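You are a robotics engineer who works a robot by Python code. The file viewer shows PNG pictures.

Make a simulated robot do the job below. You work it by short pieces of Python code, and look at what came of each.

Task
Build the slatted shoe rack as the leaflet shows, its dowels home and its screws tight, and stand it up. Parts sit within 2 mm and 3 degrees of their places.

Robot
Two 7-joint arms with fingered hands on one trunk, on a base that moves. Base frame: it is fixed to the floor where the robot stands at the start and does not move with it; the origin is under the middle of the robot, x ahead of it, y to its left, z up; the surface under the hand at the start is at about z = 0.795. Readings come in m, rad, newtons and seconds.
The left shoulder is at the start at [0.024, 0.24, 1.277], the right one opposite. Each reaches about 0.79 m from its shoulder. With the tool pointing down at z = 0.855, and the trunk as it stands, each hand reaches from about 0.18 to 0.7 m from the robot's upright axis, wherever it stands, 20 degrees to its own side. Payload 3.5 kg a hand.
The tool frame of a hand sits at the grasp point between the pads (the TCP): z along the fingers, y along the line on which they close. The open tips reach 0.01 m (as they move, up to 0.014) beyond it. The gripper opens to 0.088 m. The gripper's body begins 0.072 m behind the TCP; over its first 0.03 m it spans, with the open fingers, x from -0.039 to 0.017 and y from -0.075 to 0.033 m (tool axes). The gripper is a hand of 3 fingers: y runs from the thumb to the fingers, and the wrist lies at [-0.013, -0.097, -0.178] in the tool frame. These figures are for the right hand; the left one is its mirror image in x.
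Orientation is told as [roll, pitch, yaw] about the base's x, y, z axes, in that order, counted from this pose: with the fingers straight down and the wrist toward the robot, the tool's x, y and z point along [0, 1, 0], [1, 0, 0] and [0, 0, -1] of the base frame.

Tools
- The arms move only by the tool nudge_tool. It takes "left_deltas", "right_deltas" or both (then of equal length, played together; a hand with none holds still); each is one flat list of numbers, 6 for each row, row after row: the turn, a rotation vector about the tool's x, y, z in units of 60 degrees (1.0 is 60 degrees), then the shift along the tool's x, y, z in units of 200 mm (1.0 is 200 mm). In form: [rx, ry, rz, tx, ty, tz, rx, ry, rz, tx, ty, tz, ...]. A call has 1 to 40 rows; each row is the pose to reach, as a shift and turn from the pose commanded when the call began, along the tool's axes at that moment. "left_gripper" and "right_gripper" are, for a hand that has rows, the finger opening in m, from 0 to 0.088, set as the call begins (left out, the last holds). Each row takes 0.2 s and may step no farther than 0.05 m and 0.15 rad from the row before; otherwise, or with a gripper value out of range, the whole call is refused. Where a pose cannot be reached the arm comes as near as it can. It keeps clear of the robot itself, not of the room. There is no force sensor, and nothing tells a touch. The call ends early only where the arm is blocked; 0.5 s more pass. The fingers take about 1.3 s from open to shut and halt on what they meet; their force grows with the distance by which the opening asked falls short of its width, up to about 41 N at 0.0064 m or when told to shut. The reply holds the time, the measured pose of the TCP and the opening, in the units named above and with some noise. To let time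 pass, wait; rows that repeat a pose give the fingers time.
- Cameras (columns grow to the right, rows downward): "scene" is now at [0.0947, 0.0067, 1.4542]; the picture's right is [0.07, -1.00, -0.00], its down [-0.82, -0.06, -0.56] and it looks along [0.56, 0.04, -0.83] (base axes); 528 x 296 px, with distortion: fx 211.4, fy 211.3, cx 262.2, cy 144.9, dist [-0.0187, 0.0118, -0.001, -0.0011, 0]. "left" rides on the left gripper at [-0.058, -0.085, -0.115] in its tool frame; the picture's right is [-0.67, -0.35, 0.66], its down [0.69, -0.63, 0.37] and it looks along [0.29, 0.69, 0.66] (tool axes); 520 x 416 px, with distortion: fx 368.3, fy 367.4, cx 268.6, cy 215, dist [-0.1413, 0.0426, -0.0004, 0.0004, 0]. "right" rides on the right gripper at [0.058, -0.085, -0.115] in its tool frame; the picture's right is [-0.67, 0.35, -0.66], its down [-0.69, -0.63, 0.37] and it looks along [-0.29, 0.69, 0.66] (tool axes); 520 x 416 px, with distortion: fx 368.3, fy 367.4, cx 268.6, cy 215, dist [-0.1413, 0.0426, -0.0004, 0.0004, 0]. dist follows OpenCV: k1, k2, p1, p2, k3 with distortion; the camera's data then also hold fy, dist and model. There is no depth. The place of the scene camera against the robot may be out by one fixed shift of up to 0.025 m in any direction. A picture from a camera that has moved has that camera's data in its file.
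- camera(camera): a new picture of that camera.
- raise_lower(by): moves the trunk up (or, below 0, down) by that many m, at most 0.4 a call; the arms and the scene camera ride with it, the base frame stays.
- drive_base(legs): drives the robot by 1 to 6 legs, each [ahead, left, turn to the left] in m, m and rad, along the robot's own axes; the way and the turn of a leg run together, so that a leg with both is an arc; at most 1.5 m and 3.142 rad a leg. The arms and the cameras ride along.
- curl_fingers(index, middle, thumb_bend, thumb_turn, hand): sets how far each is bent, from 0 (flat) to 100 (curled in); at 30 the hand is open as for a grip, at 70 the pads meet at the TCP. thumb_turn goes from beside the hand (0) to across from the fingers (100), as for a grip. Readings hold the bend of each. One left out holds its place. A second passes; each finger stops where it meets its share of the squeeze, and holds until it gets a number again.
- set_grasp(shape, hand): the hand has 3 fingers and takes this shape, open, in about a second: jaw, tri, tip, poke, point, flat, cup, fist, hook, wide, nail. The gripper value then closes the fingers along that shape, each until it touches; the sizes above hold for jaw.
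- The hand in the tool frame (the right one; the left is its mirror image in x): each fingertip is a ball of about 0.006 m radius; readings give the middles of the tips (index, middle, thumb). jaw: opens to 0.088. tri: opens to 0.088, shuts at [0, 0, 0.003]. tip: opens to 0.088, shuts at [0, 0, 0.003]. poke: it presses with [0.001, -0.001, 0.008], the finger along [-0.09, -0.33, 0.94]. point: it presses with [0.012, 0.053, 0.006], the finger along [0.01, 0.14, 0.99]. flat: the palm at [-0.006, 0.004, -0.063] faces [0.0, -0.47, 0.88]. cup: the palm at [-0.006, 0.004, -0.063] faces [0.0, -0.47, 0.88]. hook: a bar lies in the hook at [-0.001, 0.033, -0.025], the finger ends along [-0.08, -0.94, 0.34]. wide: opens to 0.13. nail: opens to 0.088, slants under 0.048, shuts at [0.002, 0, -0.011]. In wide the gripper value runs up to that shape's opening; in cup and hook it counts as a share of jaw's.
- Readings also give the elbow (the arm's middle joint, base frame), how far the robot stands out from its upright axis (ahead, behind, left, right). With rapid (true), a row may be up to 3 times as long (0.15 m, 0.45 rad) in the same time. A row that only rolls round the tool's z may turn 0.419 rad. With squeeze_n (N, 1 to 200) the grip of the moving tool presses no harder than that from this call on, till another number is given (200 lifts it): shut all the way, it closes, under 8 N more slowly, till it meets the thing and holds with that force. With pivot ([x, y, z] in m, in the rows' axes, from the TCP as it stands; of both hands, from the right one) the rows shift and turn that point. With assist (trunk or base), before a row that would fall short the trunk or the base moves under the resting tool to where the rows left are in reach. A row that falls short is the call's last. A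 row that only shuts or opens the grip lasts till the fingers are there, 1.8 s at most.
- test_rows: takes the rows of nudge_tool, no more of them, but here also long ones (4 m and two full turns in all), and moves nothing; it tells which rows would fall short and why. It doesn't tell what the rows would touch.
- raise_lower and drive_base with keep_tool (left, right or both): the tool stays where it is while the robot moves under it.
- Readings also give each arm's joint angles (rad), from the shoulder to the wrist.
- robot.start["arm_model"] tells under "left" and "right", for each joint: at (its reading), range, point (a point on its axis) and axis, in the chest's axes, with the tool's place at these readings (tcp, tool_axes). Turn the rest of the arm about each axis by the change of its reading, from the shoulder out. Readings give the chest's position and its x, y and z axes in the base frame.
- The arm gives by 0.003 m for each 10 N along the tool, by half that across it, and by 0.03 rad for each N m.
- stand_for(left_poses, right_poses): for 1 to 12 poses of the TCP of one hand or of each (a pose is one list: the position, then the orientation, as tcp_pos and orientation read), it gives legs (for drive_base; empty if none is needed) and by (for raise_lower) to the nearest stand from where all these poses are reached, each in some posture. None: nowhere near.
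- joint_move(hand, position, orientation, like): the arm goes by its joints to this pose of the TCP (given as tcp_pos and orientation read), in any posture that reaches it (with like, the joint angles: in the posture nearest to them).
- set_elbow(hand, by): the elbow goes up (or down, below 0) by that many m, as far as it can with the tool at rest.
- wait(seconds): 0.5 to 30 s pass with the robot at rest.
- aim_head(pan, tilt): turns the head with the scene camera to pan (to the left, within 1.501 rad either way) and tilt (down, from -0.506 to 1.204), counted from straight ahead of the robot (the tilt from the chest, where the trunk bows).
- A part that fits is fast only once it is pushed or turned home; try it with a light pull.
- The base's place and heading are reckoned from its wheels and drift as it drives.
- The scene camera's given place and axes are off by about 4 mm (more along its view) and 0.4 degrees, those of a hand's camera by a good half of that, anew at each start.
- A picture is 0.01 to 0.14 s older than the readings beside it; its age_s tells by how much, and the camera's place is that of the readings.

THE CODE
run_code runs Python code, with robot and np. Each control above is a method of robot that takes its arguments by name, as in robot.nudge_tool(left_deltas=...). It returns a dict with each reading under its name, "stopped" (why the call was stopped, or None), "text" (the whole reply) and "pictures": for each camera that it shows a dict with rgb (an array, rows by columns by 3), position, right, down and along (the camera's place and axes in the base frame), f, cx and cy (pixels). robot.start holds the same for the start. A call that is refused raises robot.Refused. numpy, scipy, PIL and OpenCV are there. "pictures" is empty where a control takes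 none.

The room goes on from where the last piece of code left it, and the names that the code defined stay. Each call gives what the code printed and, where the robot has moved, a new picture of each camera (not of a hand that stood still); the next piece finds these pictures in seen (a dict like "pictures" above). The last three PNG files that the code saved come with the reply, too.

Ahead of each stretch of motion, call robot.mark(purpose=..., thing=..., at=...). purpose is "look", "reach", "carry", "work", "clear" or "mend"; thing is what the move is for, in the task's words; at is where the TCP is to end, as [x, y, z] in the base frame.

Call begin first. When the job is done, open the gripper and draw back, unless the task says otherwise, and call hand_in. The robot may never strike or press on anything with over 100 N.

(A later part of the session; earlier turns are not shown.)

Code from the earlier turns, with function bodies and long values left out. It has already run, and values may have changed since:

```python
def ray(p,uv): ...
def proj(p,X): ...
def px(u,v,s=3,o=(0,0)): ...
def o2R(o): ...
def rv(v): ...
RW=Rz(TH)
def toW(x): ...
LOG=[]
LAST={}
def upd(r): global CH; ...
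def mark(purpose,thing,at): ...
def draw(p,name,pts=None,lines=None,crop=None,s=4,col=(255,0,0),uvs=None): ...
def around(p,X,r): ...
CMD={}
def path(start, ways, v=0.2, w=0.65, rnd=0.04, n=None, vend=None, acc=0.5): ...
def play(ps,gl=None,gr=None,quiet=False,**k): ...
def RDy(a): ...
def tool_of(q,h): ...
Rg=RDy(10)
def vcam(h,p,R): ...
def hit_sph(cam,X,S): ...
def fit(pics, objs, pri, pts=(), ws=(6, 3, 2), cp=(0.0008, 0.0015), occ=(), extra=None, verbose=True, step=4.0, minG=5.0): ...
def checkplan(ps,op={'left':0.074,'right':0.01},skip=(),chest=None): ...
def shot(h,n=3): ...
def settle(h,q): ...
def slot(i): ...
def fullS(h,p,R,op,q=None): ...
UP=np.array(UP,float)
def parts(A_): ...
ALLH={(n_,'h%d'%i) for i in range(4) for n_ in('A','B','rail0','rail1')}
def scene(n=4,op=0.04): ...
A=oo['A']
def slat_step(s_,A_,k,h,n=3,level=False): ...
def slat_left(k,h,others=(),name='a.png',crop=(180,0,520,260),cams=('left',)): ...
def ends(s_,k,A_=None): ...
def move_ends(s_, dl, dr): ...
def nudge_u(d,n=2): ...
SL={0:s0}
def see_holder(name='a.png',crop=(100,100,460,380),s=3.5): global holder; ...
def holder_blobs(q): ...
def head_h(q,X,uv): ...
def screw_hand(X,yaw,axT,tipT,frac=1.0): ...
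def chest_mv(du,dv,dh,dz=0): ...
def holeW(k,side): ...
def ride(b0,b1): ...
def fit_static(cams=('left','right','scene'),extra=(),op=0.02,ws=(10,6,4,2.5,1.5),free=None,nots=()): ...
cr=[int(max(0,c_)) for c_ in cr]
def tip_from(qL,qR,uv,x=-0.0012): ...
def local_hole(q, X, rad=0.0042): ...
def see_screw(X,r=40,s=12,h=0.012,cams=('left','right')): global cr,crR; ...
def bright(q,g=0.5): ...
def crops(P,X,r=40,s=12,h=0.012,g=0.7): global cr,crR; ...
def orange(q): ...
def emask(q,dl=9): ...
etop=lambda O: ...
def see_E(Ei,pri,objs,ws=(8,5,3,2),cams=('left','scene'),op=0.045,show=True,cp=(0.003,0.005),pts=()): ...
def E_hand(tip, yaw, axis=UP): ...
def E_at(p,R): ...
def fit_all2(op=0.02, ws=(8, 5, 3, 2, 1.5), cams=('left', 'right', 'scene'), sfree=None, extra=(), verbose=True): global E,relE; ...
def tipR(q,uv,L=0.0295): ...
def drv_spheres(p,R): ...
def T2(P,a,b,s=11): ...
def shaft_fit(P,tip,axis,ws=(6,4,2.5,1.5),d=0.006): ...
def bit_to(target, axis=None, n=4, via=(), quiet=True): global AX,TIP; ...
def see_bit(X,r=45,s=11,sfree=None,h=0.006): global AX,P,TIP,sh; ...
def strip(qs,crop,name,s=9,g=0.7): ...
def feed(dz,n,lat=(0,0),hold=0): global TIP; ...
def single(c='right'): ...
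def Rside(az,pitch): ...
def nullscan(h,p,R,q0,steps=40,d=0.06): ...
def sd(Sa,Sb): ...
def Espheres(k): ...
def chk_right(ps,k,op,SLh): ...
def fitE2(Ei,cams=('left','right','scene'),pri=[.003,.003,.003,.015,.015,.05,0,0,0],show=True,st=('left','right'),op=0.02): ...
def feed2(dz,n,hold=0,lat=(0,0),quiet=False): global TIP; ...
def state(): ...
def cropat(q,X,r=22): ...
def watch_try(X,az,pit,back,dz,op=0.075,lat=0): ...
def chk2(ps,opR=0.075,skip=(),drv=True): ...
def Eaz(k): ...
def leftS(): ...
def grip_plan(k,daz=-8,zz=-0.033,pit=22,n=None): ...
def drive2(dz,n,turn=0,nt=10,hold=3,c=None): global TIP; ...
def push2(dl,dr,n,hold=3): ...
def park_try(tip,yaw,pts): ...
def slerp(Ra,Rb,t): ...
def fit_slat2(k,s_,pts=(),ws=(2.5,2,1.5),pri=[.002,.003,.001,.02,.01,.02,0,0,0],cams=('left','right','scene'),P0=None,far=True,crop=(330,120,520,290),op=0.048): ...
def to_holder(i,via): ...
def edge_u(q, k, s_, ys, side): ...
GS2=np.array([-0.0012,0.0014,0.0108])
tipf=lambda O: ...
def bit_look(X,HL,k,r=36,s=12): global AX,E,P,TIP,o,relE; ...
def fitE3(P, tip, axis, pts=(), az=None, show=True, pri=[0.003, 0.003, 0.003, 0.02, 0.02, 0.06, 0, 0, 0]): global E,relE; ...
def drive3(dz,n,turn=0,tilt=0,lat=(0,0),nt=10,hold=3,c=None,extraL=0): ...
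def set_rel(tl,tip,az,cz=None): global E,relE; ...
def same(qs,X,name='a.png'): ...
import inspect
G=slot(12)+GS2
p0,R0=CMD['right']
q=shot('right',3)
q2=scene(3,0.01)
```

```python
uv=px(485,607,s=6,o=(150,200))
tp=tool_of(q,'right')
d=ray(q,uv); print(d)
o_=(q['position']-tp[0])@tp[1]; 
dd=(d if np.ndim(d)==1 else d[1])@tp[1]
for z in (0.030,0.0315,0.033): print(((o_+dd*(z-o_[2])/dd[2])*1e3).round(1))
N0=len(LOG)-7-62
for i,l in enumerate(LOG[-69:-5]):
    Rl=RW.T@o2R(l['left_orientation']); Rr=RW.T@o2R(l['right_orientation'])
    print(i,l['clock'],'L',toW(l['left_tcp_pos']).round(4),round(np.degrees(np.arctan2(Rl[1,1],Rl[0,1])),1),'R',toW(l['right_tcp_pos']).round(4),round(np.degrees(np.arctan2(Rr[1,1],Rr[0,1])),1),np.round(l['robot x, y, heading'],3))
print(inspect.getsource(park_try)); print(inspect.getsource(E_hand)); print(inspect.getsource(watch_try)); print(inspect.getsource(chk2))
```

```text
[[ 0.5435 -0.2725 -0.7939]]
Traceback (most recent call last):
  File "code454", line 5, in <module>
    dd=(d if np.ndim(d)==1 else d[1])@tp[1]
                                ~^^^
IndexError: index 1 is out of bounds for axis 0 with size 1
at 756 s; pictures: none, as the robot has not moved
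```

```python
dd=d[0]@tp[1]
for z in (0.030,0.0315,0.033): print(((o_+dd*(z-o_[2])/dd[2])*1e3).round(1))
for i,l in enumerate(LOG[-69:-5]):
    Rl=RW.T@o2R(l['left_orientation']); Rr=RW.T@o2R(l['right_orientation'])
    print(i,l['clock'],'L',toW(l['left_tcp_pos']).round(4),round(np.degrees(np.arctan2(Rl[1,1],Rl[0,1])),1),'R',toW(l['right_tcp_pos']).round(4),round(np.degrees(np.arctan2(Rr[1,1],Rr[0,1])),1),np.round(l['robot x, y, heading'],3))
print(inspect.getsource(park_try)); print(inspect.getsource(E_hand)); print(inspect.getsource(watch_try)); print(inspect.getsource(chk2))
```

```text
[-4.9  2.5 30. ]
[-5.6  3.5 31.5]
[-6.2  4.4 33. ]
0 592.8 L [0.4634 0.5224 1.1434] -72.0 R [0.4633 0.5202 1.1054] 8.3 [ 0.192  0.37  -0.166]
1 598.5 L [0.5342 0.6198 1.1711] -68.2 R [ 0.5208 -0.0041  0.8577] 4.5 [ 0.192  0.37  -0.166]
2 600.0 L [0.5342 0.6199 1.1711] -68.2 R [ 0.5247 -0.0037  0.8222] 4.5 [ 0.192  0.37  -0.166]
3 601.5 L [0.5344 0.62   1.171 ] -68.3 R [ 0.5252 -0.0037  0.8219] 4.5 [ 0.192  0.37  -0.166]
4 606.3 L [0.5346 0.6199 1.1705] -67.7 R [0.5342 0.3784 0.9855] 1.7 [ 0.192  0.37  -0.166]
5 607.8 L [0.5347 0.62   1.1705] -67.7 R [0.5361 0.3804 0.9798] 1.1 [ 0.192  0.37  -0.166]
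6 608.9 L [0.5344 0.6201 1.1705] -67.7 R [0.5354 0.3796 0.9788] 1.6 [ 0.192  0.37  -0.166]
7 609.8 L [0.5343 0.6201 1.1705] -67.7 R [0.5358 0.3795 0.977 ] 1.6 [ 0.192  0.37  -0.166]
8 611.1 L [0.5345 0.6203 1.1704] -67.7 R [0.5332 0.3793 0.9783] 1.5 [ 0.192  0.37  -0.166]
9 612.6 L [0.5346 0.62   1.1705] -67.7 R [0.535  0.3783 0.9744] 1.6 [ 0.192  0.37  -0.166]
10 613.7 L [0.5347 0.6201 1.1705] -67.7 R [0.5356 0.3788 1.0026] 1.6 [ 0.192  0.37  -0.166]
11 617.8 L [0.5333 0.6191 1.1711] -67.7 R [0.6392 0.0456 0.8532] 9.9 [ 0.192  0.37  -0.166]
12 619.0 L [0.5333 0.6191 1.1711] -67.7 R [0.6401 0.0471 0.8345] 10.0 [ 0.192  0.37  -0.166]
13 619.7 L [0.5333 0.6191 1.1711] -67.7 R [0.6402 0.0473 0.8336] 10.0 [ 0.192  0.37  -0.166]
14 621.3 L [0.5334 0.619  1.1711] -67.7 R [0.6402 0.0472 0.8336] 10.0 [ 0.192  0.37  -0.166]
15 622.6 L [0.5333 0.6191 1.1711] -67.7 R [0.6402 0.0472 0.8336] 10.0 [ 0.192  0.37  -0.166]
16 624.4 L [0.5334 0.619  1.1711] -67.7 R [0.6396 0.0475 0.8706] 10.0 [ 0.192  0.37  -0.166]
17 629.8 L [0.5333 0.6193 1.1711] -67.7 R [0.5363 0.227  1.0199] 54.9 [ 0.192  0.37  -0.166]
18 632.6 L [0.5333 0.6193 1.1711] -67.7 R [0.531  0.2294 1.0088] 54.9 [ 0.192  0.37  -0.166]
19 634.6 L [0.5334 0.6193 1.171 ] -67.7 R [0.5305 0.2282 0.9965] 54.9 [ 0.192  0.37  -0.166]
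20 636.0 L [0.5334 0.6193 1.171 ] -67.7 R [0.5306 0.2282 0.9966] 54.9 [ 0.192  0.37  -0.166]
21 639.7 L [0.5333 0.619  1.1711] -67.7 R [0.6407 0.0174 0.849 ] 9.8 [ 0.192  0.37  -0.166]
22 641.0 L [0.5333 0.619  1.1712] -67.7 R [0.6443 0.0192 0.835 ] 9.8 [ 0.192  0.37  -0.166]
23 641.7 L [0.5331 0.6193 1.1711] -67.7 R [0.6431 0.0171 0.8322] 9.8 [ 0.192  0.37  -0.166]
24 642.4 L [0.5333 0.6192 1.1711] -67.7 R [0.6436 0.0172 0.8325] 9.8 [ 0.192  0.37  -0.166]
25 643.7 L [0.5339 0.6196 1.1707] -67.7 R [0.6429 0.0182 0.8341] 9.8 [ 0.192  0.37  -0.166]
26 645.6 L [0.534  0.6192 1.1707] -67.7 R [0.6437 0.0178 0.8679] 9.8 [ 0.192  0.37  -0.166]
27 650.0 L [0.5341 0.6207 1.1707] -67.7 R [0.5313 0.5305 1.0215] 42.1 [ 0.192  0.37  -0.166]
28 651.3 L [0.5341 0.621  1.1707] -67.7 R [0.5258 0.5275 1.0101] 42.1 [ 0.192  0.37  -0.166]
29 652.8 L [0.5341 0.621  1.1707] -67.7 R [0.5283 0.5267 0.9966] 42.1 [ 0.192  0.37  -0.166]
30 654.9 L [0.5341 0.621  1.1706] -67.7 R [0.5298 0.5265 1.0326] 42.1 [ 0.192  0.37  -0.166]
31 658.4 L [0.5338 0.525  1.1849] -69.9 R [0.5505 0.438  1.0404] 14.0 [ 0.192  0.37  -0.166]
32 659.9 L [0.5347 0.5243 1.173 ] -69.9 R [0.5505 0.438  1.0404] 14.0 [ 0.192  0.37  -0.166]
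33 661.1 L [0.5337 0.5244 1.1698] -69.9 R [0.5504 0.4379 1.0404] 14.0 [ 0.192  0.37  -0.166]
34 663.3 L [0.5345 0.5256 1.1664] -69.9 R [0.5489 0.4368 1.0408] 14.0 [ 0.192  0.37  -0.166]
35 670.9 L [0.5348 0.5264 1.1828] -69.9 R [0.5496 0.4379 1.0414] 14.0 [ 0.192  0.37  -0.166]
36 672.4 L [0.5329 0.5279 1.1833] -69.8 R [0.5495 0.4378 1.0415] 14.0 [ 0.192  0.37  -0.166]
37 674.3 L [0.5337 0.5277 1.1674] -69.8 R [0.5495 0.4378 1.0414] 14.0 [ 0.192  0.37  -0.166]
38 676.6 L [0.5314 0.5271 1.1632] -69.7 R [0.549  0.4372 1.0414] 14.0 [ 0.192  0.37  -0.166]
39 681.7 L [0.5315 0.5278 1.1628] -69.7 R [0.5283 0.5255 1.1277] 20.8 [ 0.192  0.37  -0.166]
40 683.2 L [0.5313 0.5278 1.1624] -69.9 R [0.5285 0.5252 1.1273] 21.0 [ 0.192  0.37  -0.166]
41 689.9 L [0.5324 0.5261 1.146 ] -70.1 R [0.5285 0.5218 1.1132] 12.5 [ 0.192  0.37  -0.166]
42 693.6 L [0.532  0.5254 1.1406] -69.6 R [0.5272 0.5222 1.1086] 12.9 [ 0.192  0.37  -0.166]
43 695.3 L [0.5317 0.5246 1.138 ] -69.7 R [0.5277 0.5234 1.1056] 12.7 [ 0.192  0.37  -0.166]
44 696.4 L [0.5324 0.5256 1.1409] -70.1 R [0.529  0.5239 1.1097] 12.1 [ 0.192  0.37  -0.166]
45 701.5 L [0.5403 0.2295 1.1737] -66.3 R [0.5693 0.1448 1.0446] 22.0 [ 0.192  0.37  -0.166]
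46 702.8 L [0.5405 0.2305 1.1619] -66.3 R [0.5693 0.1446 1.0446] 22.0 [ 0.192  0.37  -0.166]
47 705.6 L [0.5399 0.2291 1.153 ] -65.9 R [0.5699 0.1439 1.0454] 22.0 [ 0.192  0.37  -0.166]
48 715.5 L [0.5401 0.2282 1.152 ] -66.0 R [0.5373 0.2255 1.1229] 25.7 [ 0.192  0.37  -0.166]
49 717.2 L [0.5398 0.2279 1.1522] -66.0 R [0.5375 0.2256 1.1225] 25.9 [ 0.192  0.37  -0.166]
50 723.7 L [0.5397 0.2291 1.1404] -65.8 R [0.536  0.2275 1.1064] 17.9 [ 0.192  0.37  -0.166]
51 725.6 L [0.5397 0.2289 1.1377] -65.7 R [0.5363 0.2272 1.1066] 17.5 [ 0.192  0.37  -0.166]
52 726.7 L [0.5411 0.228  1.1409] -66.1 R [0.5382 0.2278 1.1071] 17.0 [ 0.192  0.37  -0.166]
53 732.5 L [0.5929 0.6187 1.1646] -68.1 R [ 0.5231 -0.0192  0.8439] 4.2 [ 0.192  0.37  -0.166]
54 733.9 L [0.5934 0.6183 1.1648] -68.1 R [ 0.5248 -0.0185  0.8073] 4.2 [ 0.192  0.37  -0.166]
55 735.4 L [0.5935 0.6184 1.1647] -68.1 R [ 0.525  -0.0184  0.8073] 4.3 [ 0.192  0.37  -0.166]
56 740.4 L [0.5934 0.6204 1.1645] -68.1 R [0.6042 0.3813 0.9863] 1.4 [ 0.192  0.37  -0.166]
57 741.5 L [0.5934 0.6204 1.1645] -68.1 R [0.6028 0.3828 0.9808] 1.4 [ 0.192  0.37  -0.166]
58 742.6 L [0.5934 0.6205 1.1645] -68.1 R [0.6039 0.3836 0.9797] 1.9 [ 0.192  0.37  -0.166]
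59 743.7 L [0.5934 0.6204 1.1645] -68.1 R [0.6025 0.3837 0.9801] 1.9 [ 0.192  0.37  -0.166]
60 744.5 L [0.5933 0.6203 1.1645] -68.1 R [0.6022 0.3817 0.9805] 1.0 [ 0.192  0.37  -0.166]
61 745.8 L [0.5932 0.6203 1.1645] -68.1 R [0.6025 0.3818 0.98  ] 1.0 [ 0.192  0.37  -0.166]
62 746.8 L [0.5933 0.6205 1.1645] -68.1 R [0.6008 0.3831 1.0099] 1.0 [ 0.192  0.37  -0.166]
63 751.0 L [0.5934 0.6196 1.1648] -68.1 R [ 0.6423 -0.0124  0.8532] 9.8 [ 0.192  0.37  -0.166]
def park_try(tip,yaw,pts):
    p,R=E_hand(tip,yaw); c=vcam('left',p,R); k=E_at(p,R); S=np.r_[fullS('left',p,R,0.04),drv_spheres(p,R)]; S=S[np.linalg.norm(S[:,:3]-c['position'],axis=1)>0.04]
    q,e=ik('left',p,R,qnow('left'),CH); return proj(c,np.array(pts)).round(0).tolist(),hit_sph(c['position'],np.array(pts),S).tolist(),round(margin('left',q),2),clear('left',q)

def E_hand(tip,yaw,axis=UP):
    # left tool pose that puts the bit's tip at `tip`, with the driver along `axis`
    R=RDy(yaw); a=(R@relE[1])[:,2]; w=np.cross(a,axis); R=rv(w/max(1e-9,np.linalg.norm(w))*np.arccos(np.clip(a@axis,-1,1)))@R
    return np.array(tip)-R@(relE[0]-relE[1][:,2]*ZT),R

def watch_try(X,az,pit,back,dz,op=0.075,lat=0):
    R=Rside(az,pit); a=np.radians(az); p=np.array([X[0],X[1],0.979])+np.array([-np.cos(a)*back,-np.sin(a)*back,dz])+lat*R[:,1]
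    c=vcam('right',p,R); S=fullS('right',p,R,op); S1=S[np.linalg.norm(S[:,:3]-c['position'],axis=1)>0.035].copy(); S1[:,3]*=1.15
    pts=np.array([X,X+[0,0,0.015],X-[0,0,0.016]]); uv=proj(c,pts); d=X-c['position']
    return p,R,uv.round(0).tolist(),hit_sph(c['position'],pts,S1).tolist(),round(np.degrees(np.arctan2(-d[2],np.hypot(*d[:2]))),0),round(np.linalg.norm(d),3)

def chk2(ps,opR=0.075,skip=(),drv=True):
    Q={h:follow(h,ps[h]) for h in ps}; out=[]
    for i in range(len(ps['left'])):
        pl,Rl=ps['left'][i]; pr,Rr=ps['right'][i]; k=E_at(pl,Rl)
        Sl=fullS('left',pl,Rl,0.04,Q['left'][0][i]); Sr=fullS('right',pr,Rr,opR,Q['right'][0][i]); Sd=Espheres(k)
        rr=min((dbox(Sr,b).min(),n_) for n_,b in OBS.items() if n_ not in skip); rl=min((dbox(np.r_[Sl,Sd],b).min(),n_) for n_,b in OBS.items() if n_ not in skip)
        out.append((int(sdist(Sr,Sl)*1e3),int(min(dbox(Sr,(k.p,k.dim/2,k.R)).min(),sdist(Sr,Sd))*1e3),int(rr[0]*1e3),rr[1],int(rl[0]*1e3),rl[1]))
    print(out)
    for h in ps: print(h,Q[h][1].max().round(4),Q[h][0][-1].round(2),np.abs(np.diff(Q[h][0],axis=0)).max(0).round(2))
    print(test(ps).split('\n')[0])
at 756 s; pictures: none, as the robot has not moved
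```

```python
tipT=np.array([-0.0056,0.0035,0.0315])
HR=holeW(2,'R'); HL=holeW(2,'L'); print(HR,HL)
# screw axis in the tool: from the pinch middle to the point
pin=np.array([-0.002,0.0,0.003]); ax=(tipT-pin)/np.linalg.norm(tipT-pin); print(ax,np.degrees(np.arccos(ax[2])))
R=RDy(55); a=R@ax; w=np.cross(a,-UP); Rt=rv(w*0.6)@R
pt=HR+[0,0,0.010]-Rt@tipT
p0,R0=CMD['right']
ps={'right':path(CMD['right'],[(p0+[-0.01,0.02,0.12],slerp(R0,Rt,0.25)),(pt+[0.0,-0.08,0.035],slerp(R0,Rt,0.85)),(pt+[0,0,0.02],Rt),(pt,Rt)],v=0.15,rnd=0.05)}
checkplan(ps,op={'left':0.04,'right':0.005})
print([ (p+R_@tipT).round(3).tolist() for p,R_ in ps['right']])
cl=vcam('left',*CMD['left']); print(proj(cl,np.array([HR,HR+[0,0,0.01]])), hit_sph(cl['position'],np.array([HR,HR+[0,0,0.01]]),fullS('right',pt,Rt,0.005)))
```

```text
[0.6034 0.2292 0.979 ] [0.595  0.5271 0.9795]
[-0.1244  0.1209  0.9848] 9.991493245004747
right ik err 0.0 max dq [0.05 0.06 0.04 0.06 0.08 0.07 0.02] end [ 0.73  0.82 -0.59  1.77  1.7  -1.52  0.29] [(28, 'ho'), (44, 'ho'), (70, 'ho'), (94, 'le'), (102, 'tr'), (103, 'tr'), (103, 'tr'), (102, 'tr'), (101, 'tr'), (92, 's2'), (78, 's2'), (66, 's2'), (56, 's2'), (50, 's2'), (36, 's2'), (31, 's2')]
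every row is in reach
[[0.645, -0.018, 0.842], [0.644, -0.015, 0.858], [0.642, -0.01, 0.885], [0.639, -0.005, 0.913], [0.636, 0.004, 0.938], [0.632, 0.019, 0.958], [0.628, 0.041, 0.974], [0.622, 0.066, 0.986], [0.616, 0.092, 0.998], [0.611, 0.118, 1.01], [0.606, 0.145, 1.017], [0.604, 0.172, 1.019], [0.603, 0.201, 1.014], [0.603, 0.226, 1.008], [0.603, 0.229, 0.995], [0.603, 0.229, 0.989]]
[[339.0426  51.7183]
 [334.9562  46.9644]] [False False]
at 756 s; pictures: scene
```

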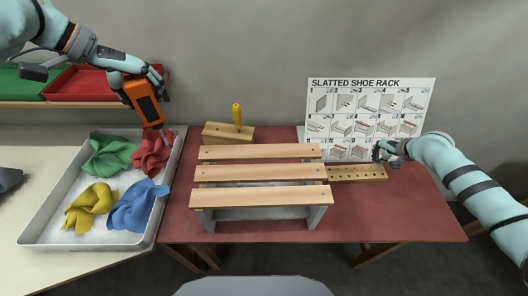

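```python
mark('carry','screw',pt)
play(ps)
X=SL[2].W([0,-0.149,0.0069]); print(X,HR)
P=see_screw(HR,r=30,s=14)
settle('right',P[1])
```

```text
right n 16 at [0.6046 0.2307 1.0206] err mm [ 4.6  0.6 -0.4] rot [ 0.002  0.009 -0.002] grip 0.0001 q [ 0.75  0.83 -0.6   1.75  1.72 -1.51  0.29]
["right joints allow a turn about the tool's z of: [1.745, -1.571]"]
[0.6036 0.2294 0.9791] [0.6034 0.2292 0.979 ]
left true-cmd mm [ 0.1  0.6 -0.7] mrad [-10.4  -2.7  -1.7]
right true-cmd mm [ 3.8 -1.   0.3] mrad [ 0.1  7.7 -1.8]
right true-cmd mm [0. 0. 0.] mrad [ 0.1  7.7 -1.8]
at 760 s; pictures: scene, right, a.png, b.png
```

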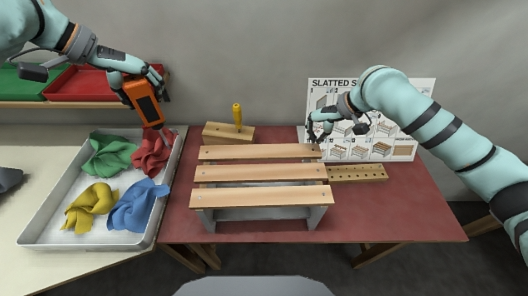

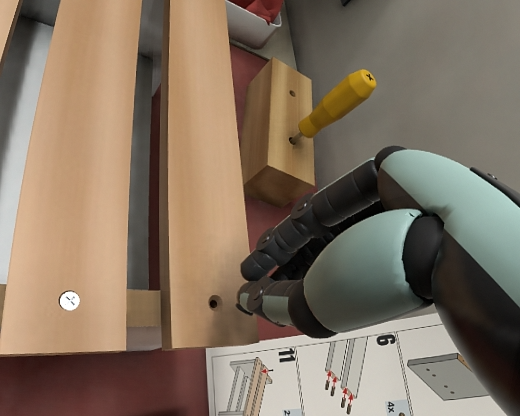

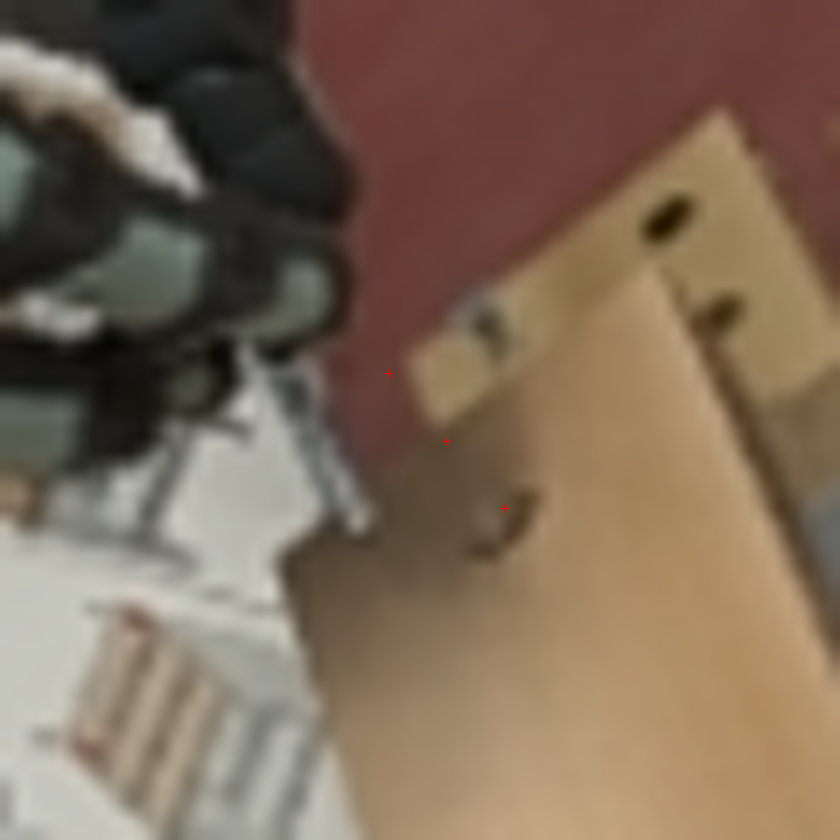

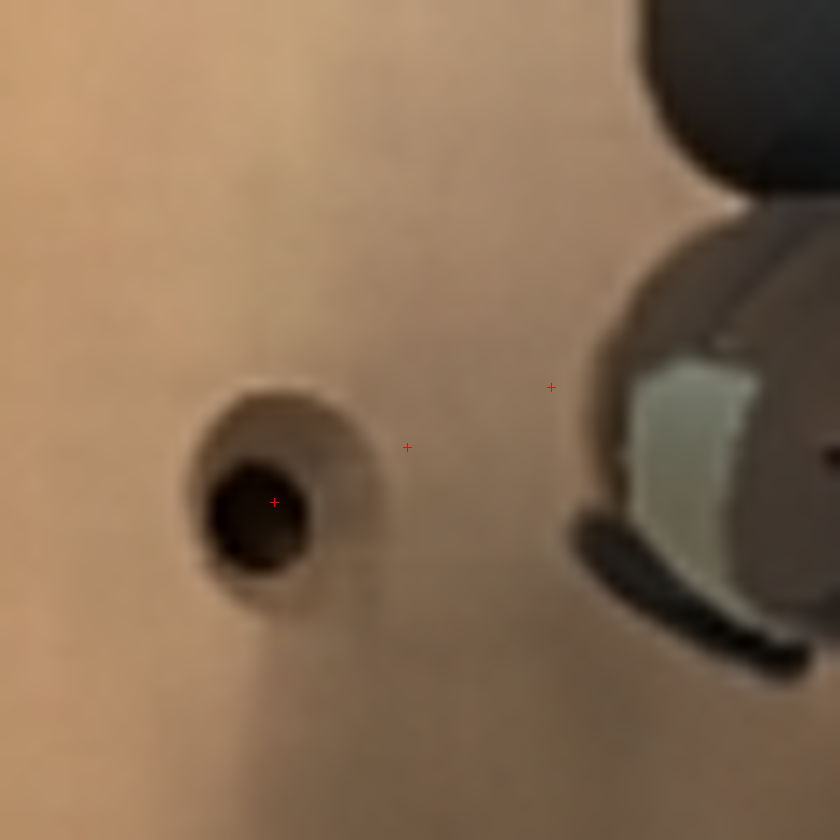

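```python
qs=scene(12,0.005); qs['not']=ALLH
fixed=list(parts(A).values())+list(SL.values())
_,PS=fit([qs],fixed,{},ws=(4,2.5,1.5),minG=3,verbose=False)
crS=[int(c) for c in around(PS[0],HR+[0,0,0.015],16)]
draw(PS[0],'b.png',crop=crS,s=28,pts=[HR,HR+[0,0,0.01],HR+[0,0,0.02]])
tp=tool_of(P[1],'right')
dl=ray(P[0],px(364,532,s=14,o=cr[:2]))[0]; ol=P[0]['position']
for t in np.linspace(-0.012,0.012,9):
    t0=(HR-ol)@dl; Y=ol+dl*(t0+t); yt=(Y-tp[0])@tp[1]
    print(((Y-HR)*1e3).round(1),(yt*1e3).round(1),round(np.linalg.norm(yt-pin)*1e3,1),proj(P[1],Y[None]).round(1),((proj(PS[0],Y[None])[0]-crS[:2]+0.5)*28).round(0))
print(crR, (np.array(LAST['right_fingertips'])*1e3).round(1))
```

```text
[ 9.6  8.7 12.9] [-4.7 14.6 28.1] 29.2 [[242.5 280.8]] [358. 401.]
[10.2  6.2 11.3] [-6.7 13.1 29.7] 30.1 [[242.2 286.4]] [378. 406.]
[10.8  3.7  9.7] [-8.8 11.5 31.2] 31.2 [[242. 292.]] [399. 411.]
[11.4  1.2  8.1] [-10.8  10.   32.8] 32.6 [[241.7 297.6]] [419. 417.]
[12.  -1.2  6.5] [-12.9   8.4  34.3] 34.2 [[241.5 303.1]] [439. 422.]
[12.6 -3.7  4.9] [-14.9   6.9  35.9] 36.0 [[241.2 308.6]] [459. 427.]
[13.2 -6.2  3.4] [-17.    5.3  37.4] 37.9 [[241. 314.]] [479. 432.]
[13.8 -8.6  1.8] [-19.    3.8  39. ] 40.0 [[240.8 319.3]] [499. 437.]
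[ 14.5 -11.1   0.2] [-21.1   2.2  40.5] 42.1 [[240.6 324.6]] [519. 442.]
[195, 267, 255, 327] [[ 5.5  5.1  3.4]
 [-9.1  8.5  2.6]
 [ 0.5 -6.1  2.2]]
at 760 s; pictures: b.png
```

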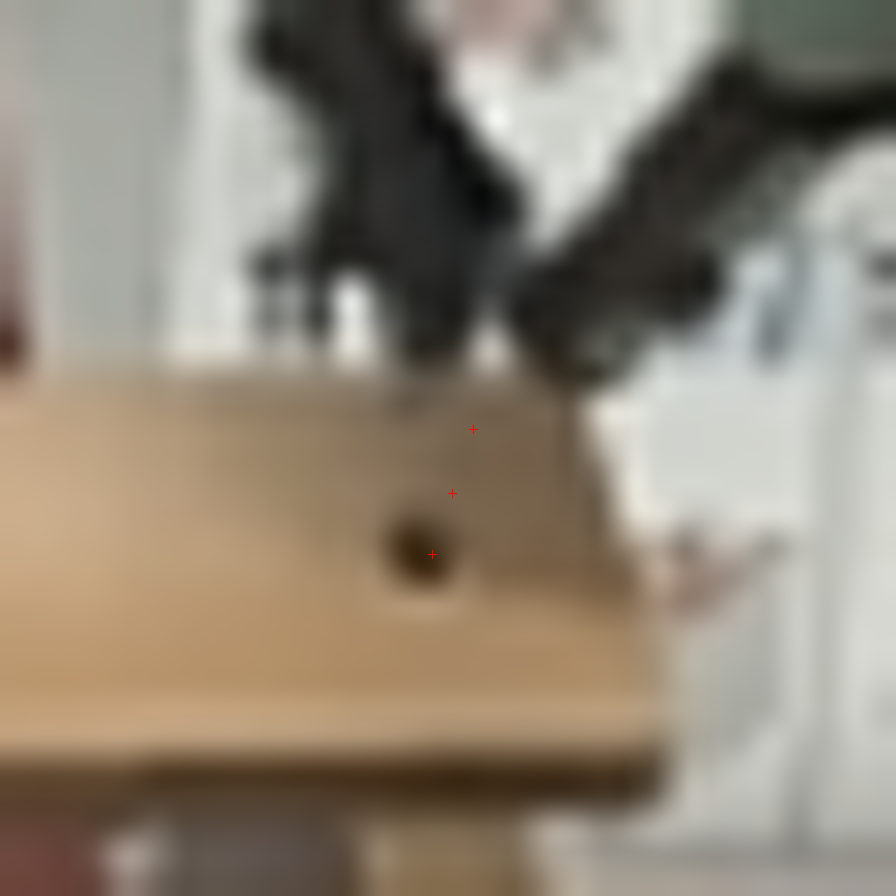

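```python
ql=shot('left',8)
for a_ in('position','right','down','along'): ql[a_]=P[0][a_]
hd=np.array([-0.002,0.002,0.002]); tipT=np.array([-0.0075,0.0124,0.0302])
pts=[tp[0]+tp[1]@v for v in (hd,(hd+tipT)/2,tipT)]+[tp[0]+tp[1]@np.array(t) for t in LAST['right_fingertips']]
draw(ql,'a.png',crop=(cr[0]-5,cr[1],cr[0]+45,cr[1]+50),s=20,pts=pts)
qr=shot('right',6)
for a_ in('position','right','down','along'): qr[a_]=P[1][a_]
qr['rgb']=np.clip(255*(qr['rgb']/255.)**0.55,0,255).astype(np.uint8)
draw(qr,'b.png',crop=(220,240,310,330),s=12,pts=pts)
print(LAST['clock'])
```

```text
760.4
at 760 s; pictures: a.png, b.png
```

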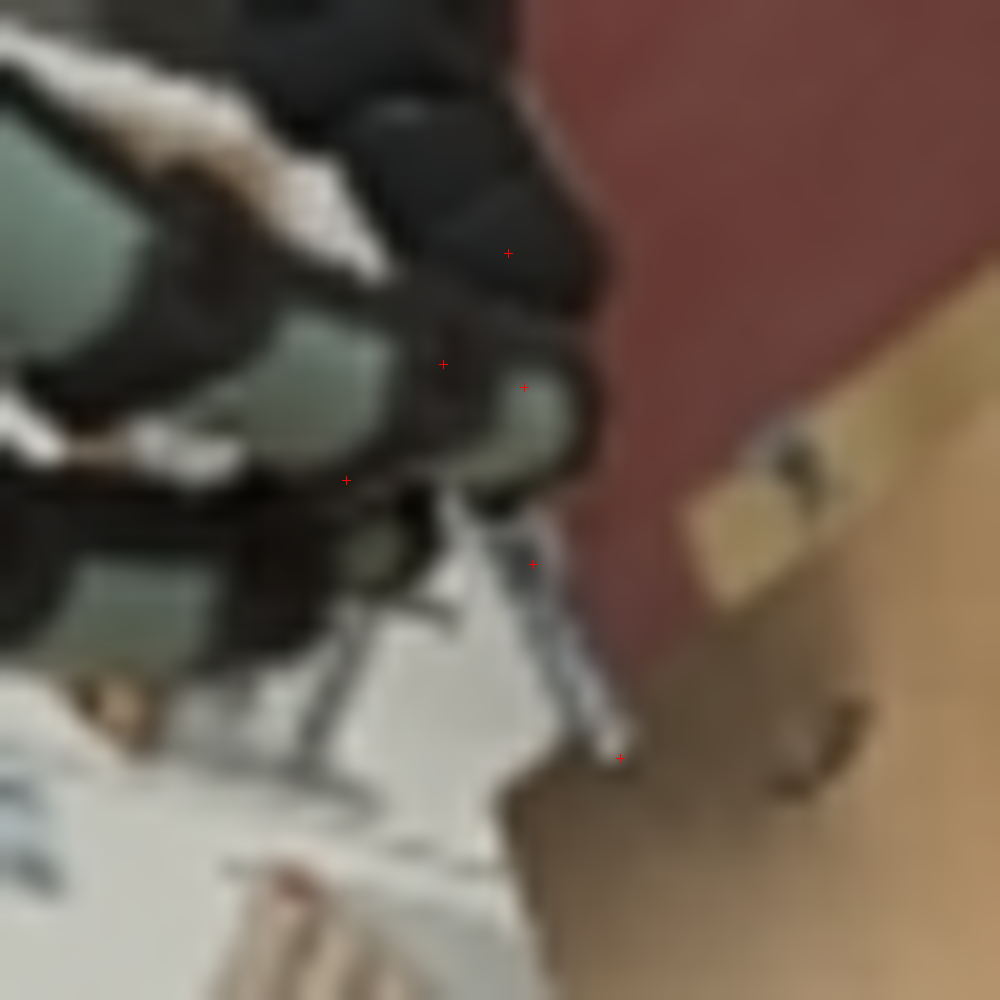

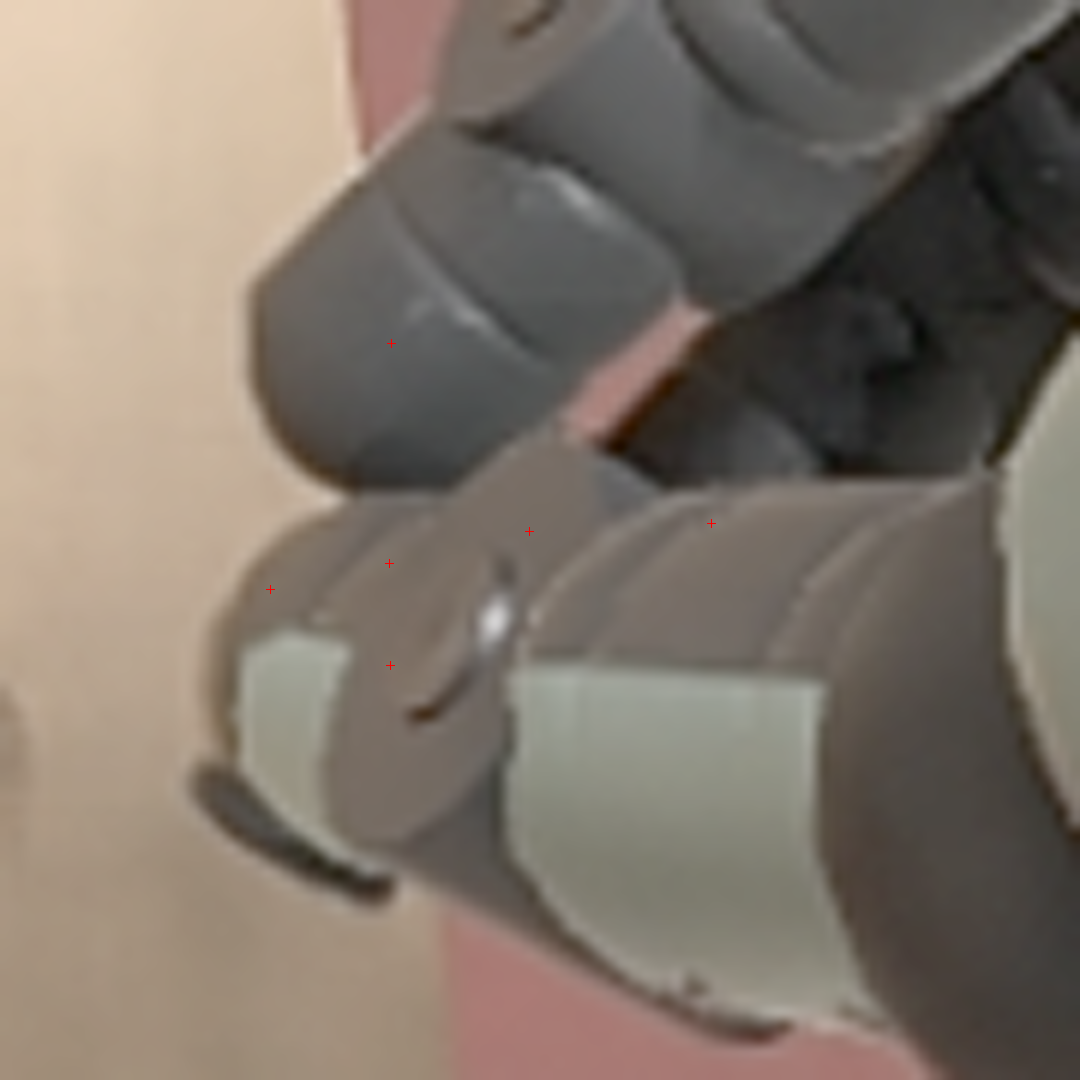

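```python
hd=np.array([-0.0025,0.003,0.002])
ax=(tipT-hd)/np.linalg.norm(tipT-hd); print(ax,np.degrees(np.arccos(ax[2])))
Rc=tp[1]; a=Rc@ax; w=np.cross(a,-UP); w=w/np.linalg.norm(w)*np.arccos(a@-UP); print(w)
Rn=rv(w)@Rc; pn=HR+[0,0,0.006]-Rn@tipT
Rcmd=rv(w)@CMD['right'][1]
ps={'right':path(CMD['right'],[(pn,Rcmd)],v=0.05,w=0.35)}
checkplan(ps,op={'left':0.04,'right':0.005})
print([ ((p+R_@tipT-HR)*1e3).round(1).tolist() for p,R_ in ps['right']])
print(hit_sph(P[0]['position'],np.array([HR,HR+[0,0,0.01]]),fullS('right',pn,Rn,0.005)),hit_sph(PS[0]['position'],np.array([HR,HR+[0,0,0.01]]),fullS('right',pn,Rn,0.005)))
```

```text
[-0.1659  0.3118  0.9355] 20.684305305211076
[-0.1458  0.2122  0.    ]
right ik err 0.0 max dq [0.04 0.01 0.04 0.04 0.04 0.05 0.04] end [ 0.92  0.79 -0.76  1.58  1.9  -1.73  0.42] [(31, 's2'), (30, 's2'), (29, 's2'), (27, 's2'), (26, 's2'), (26, 's2'), (25, 's2')]
every row is in reach
[[10.1, 5.0, 10.6], [8.9, 4.3, 9.9], [6.7, 3.3, 8.7], [4.2, 2.0, 7.6], [2.0, 0.9, 6.7], [0.7, 0.2, 6.2], [0.2, 0.0, 6.0]]
[False False] [False False]
at 760 s; pictures: scene
```

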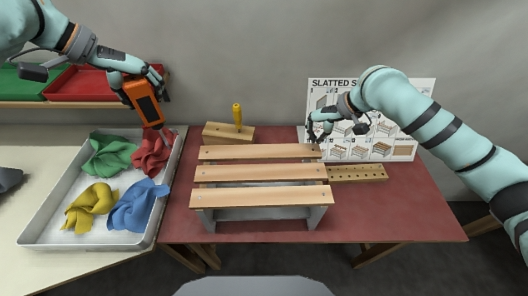

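```python
play(ps)
def see_screw3(X):
    global cr,crR,crS,PS,tp
    P=see_screw(X,r=30,s=14)
    tp=tool_of(P[1],'right')
    pts=[X,X+[0,0,0.01],X+[0,0,0.02],tp[0]+tp[1]@tipT,tp[0]+tp[1]@hd]
    ql=shot('left',8)
    for a_ in('position','right','down','along'): ql[a_]=P[0][a_]
    draw(ql,'a.png',crop=cr,s=14,pts=pts)
    qs=scene(12,0.005); qs['not']=ALLH
    _,PS=fit([qs],list(parts(A).values())+list(SL.values()),{},ws=(4,2.5,1.5),minG=3,verbose=False)
    crS=[int(c) for c in around(PS[0],X+[0,0,0.015],16)]
    draw(PS[0],'c.png',crop=crS,s=28,pts=pts)
    print('model tip',((pts[3]-X)*1e3).round(1))
    return P
P=see_screw3(HR)
```

```text
right n 7 at [0.6014 0.2286 1.0204] err mm [1. 0. 2.] rot [-0.001  0.005 -0.002] grip 0.0001 q [ 0.94  0.8  -0.76  1.59  1.91 -1.73  0.43]
["right joints allow a turn about the tool's z of: [2.443, -1.222]"]
left true-cmd mm [-0.2  0.1  0.1] mrad [-10.3  -3.   -1.7]
right true-cmd mm [ 1.  -0.6  0.5] mrad [ 0.1 25.6 -0.4]
model tip [ 0.4 -0.6  6.4]
at 762 s; pictures: scene, right, b.png, a.png, c.png
```

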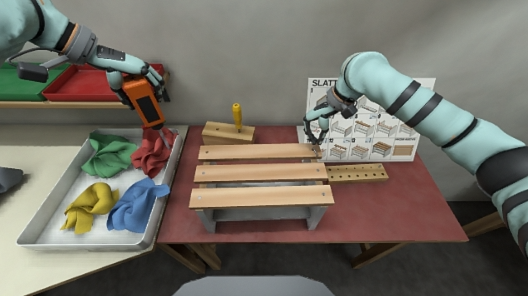

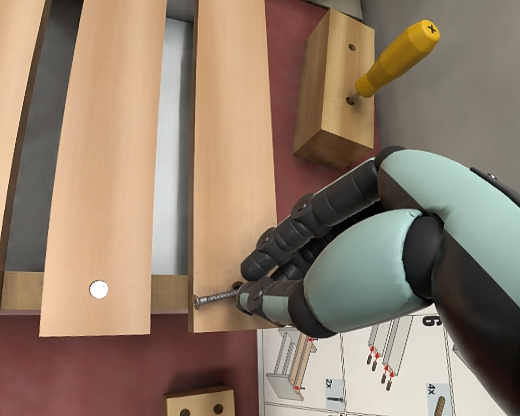

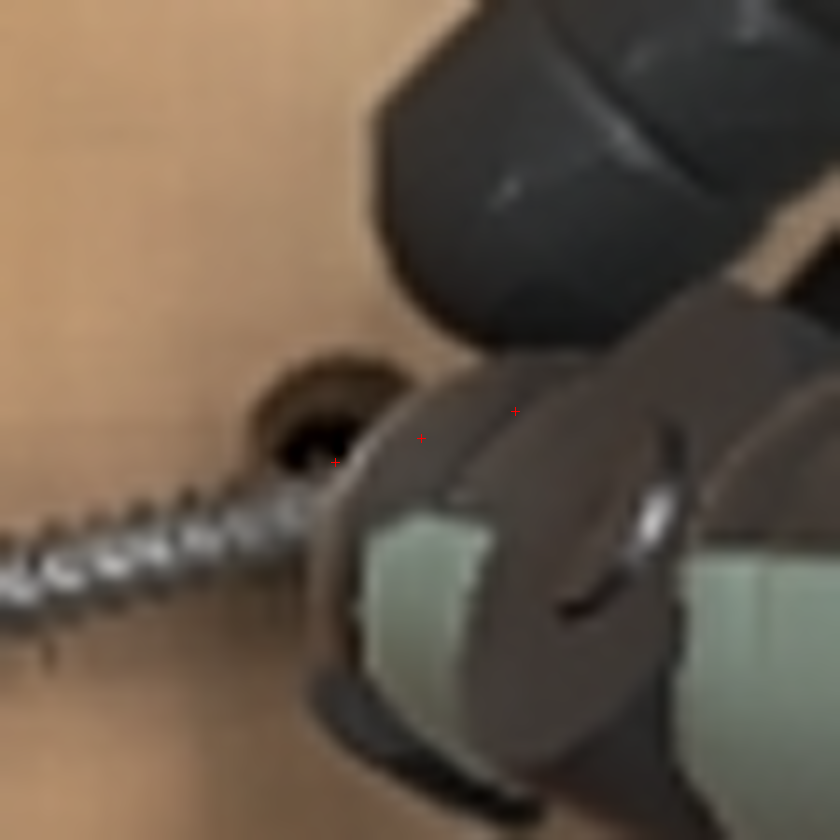

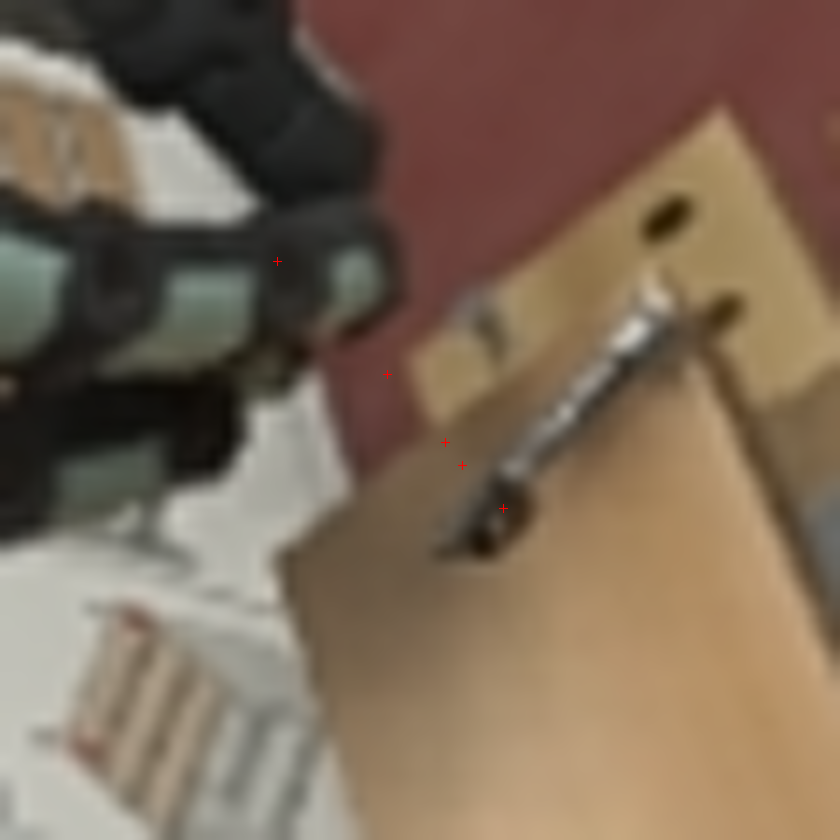

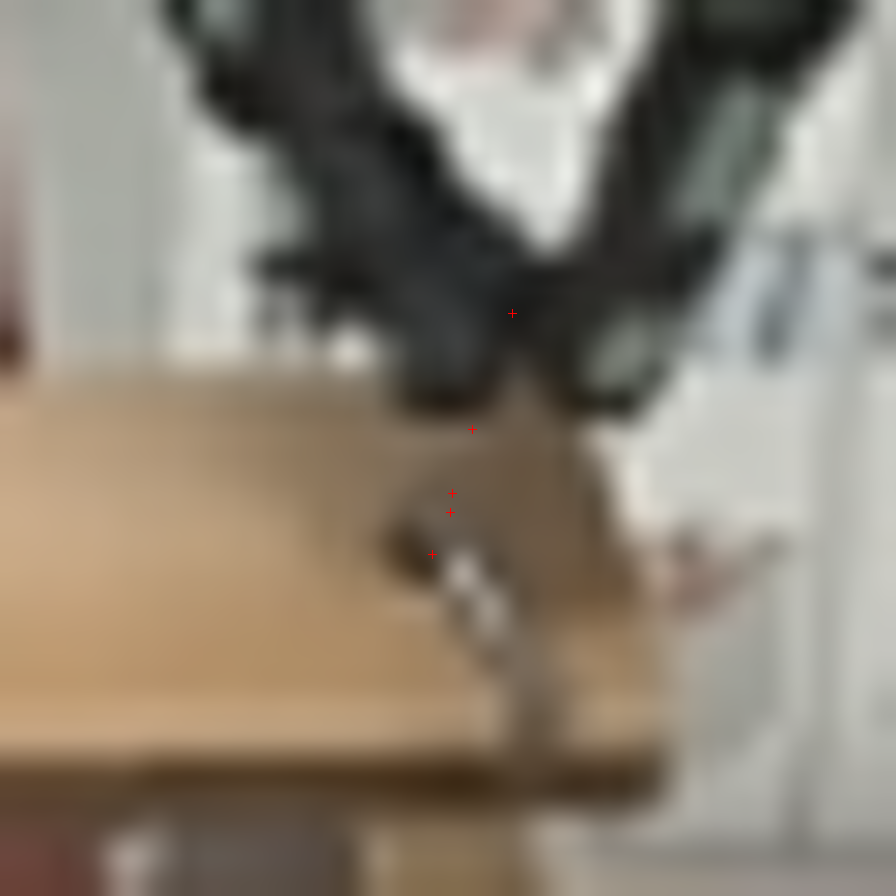

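```python
o,P=fit_static(cams=('left','right'),ws=(6,4,2.5,1.5))
crR=[180,265,270,335]; cr=[int(c) for c in around(P[0],HR+[-0.008,0,0.002],22)]
draw(P[1],'b.png',crop=crR,s=13,pts=[HR]); draw(P[0],'a.png',crop=cr,s=20,pts=[HR])
state()
```

```text
left true-cmd mm [ 0. -0.  0.] mrad [-10.2  -2.9  -1.6]
right true-cmd mm [-0.  0.  0.] mrad [ 0.1 25.5 -0.5]
left [0.5934 0.6214 1.1638] err [1.7 4.1 1.4] rot [-5.5 -3.3 -1.3] [[-5.1, 22.0, 3.5], [9.4, 19.8, 2.7], [-8.3, -27.2, 2.7]] [55.0, 57.0, 55.0, 95.0]
right [0.6014 0.2286 1.0204] err [-0.   0.7  1.5] rot [-0.8  4.7 -2.3] [[5.5, 5.1, 3.4], [-9.1, 8.5, 2.6], [0.5, -6.1, 2.2]] [70.0, 68.0, 71.0, 100.0]
t 762.2 None
at 762 s; pictures: b.png, a.png
```

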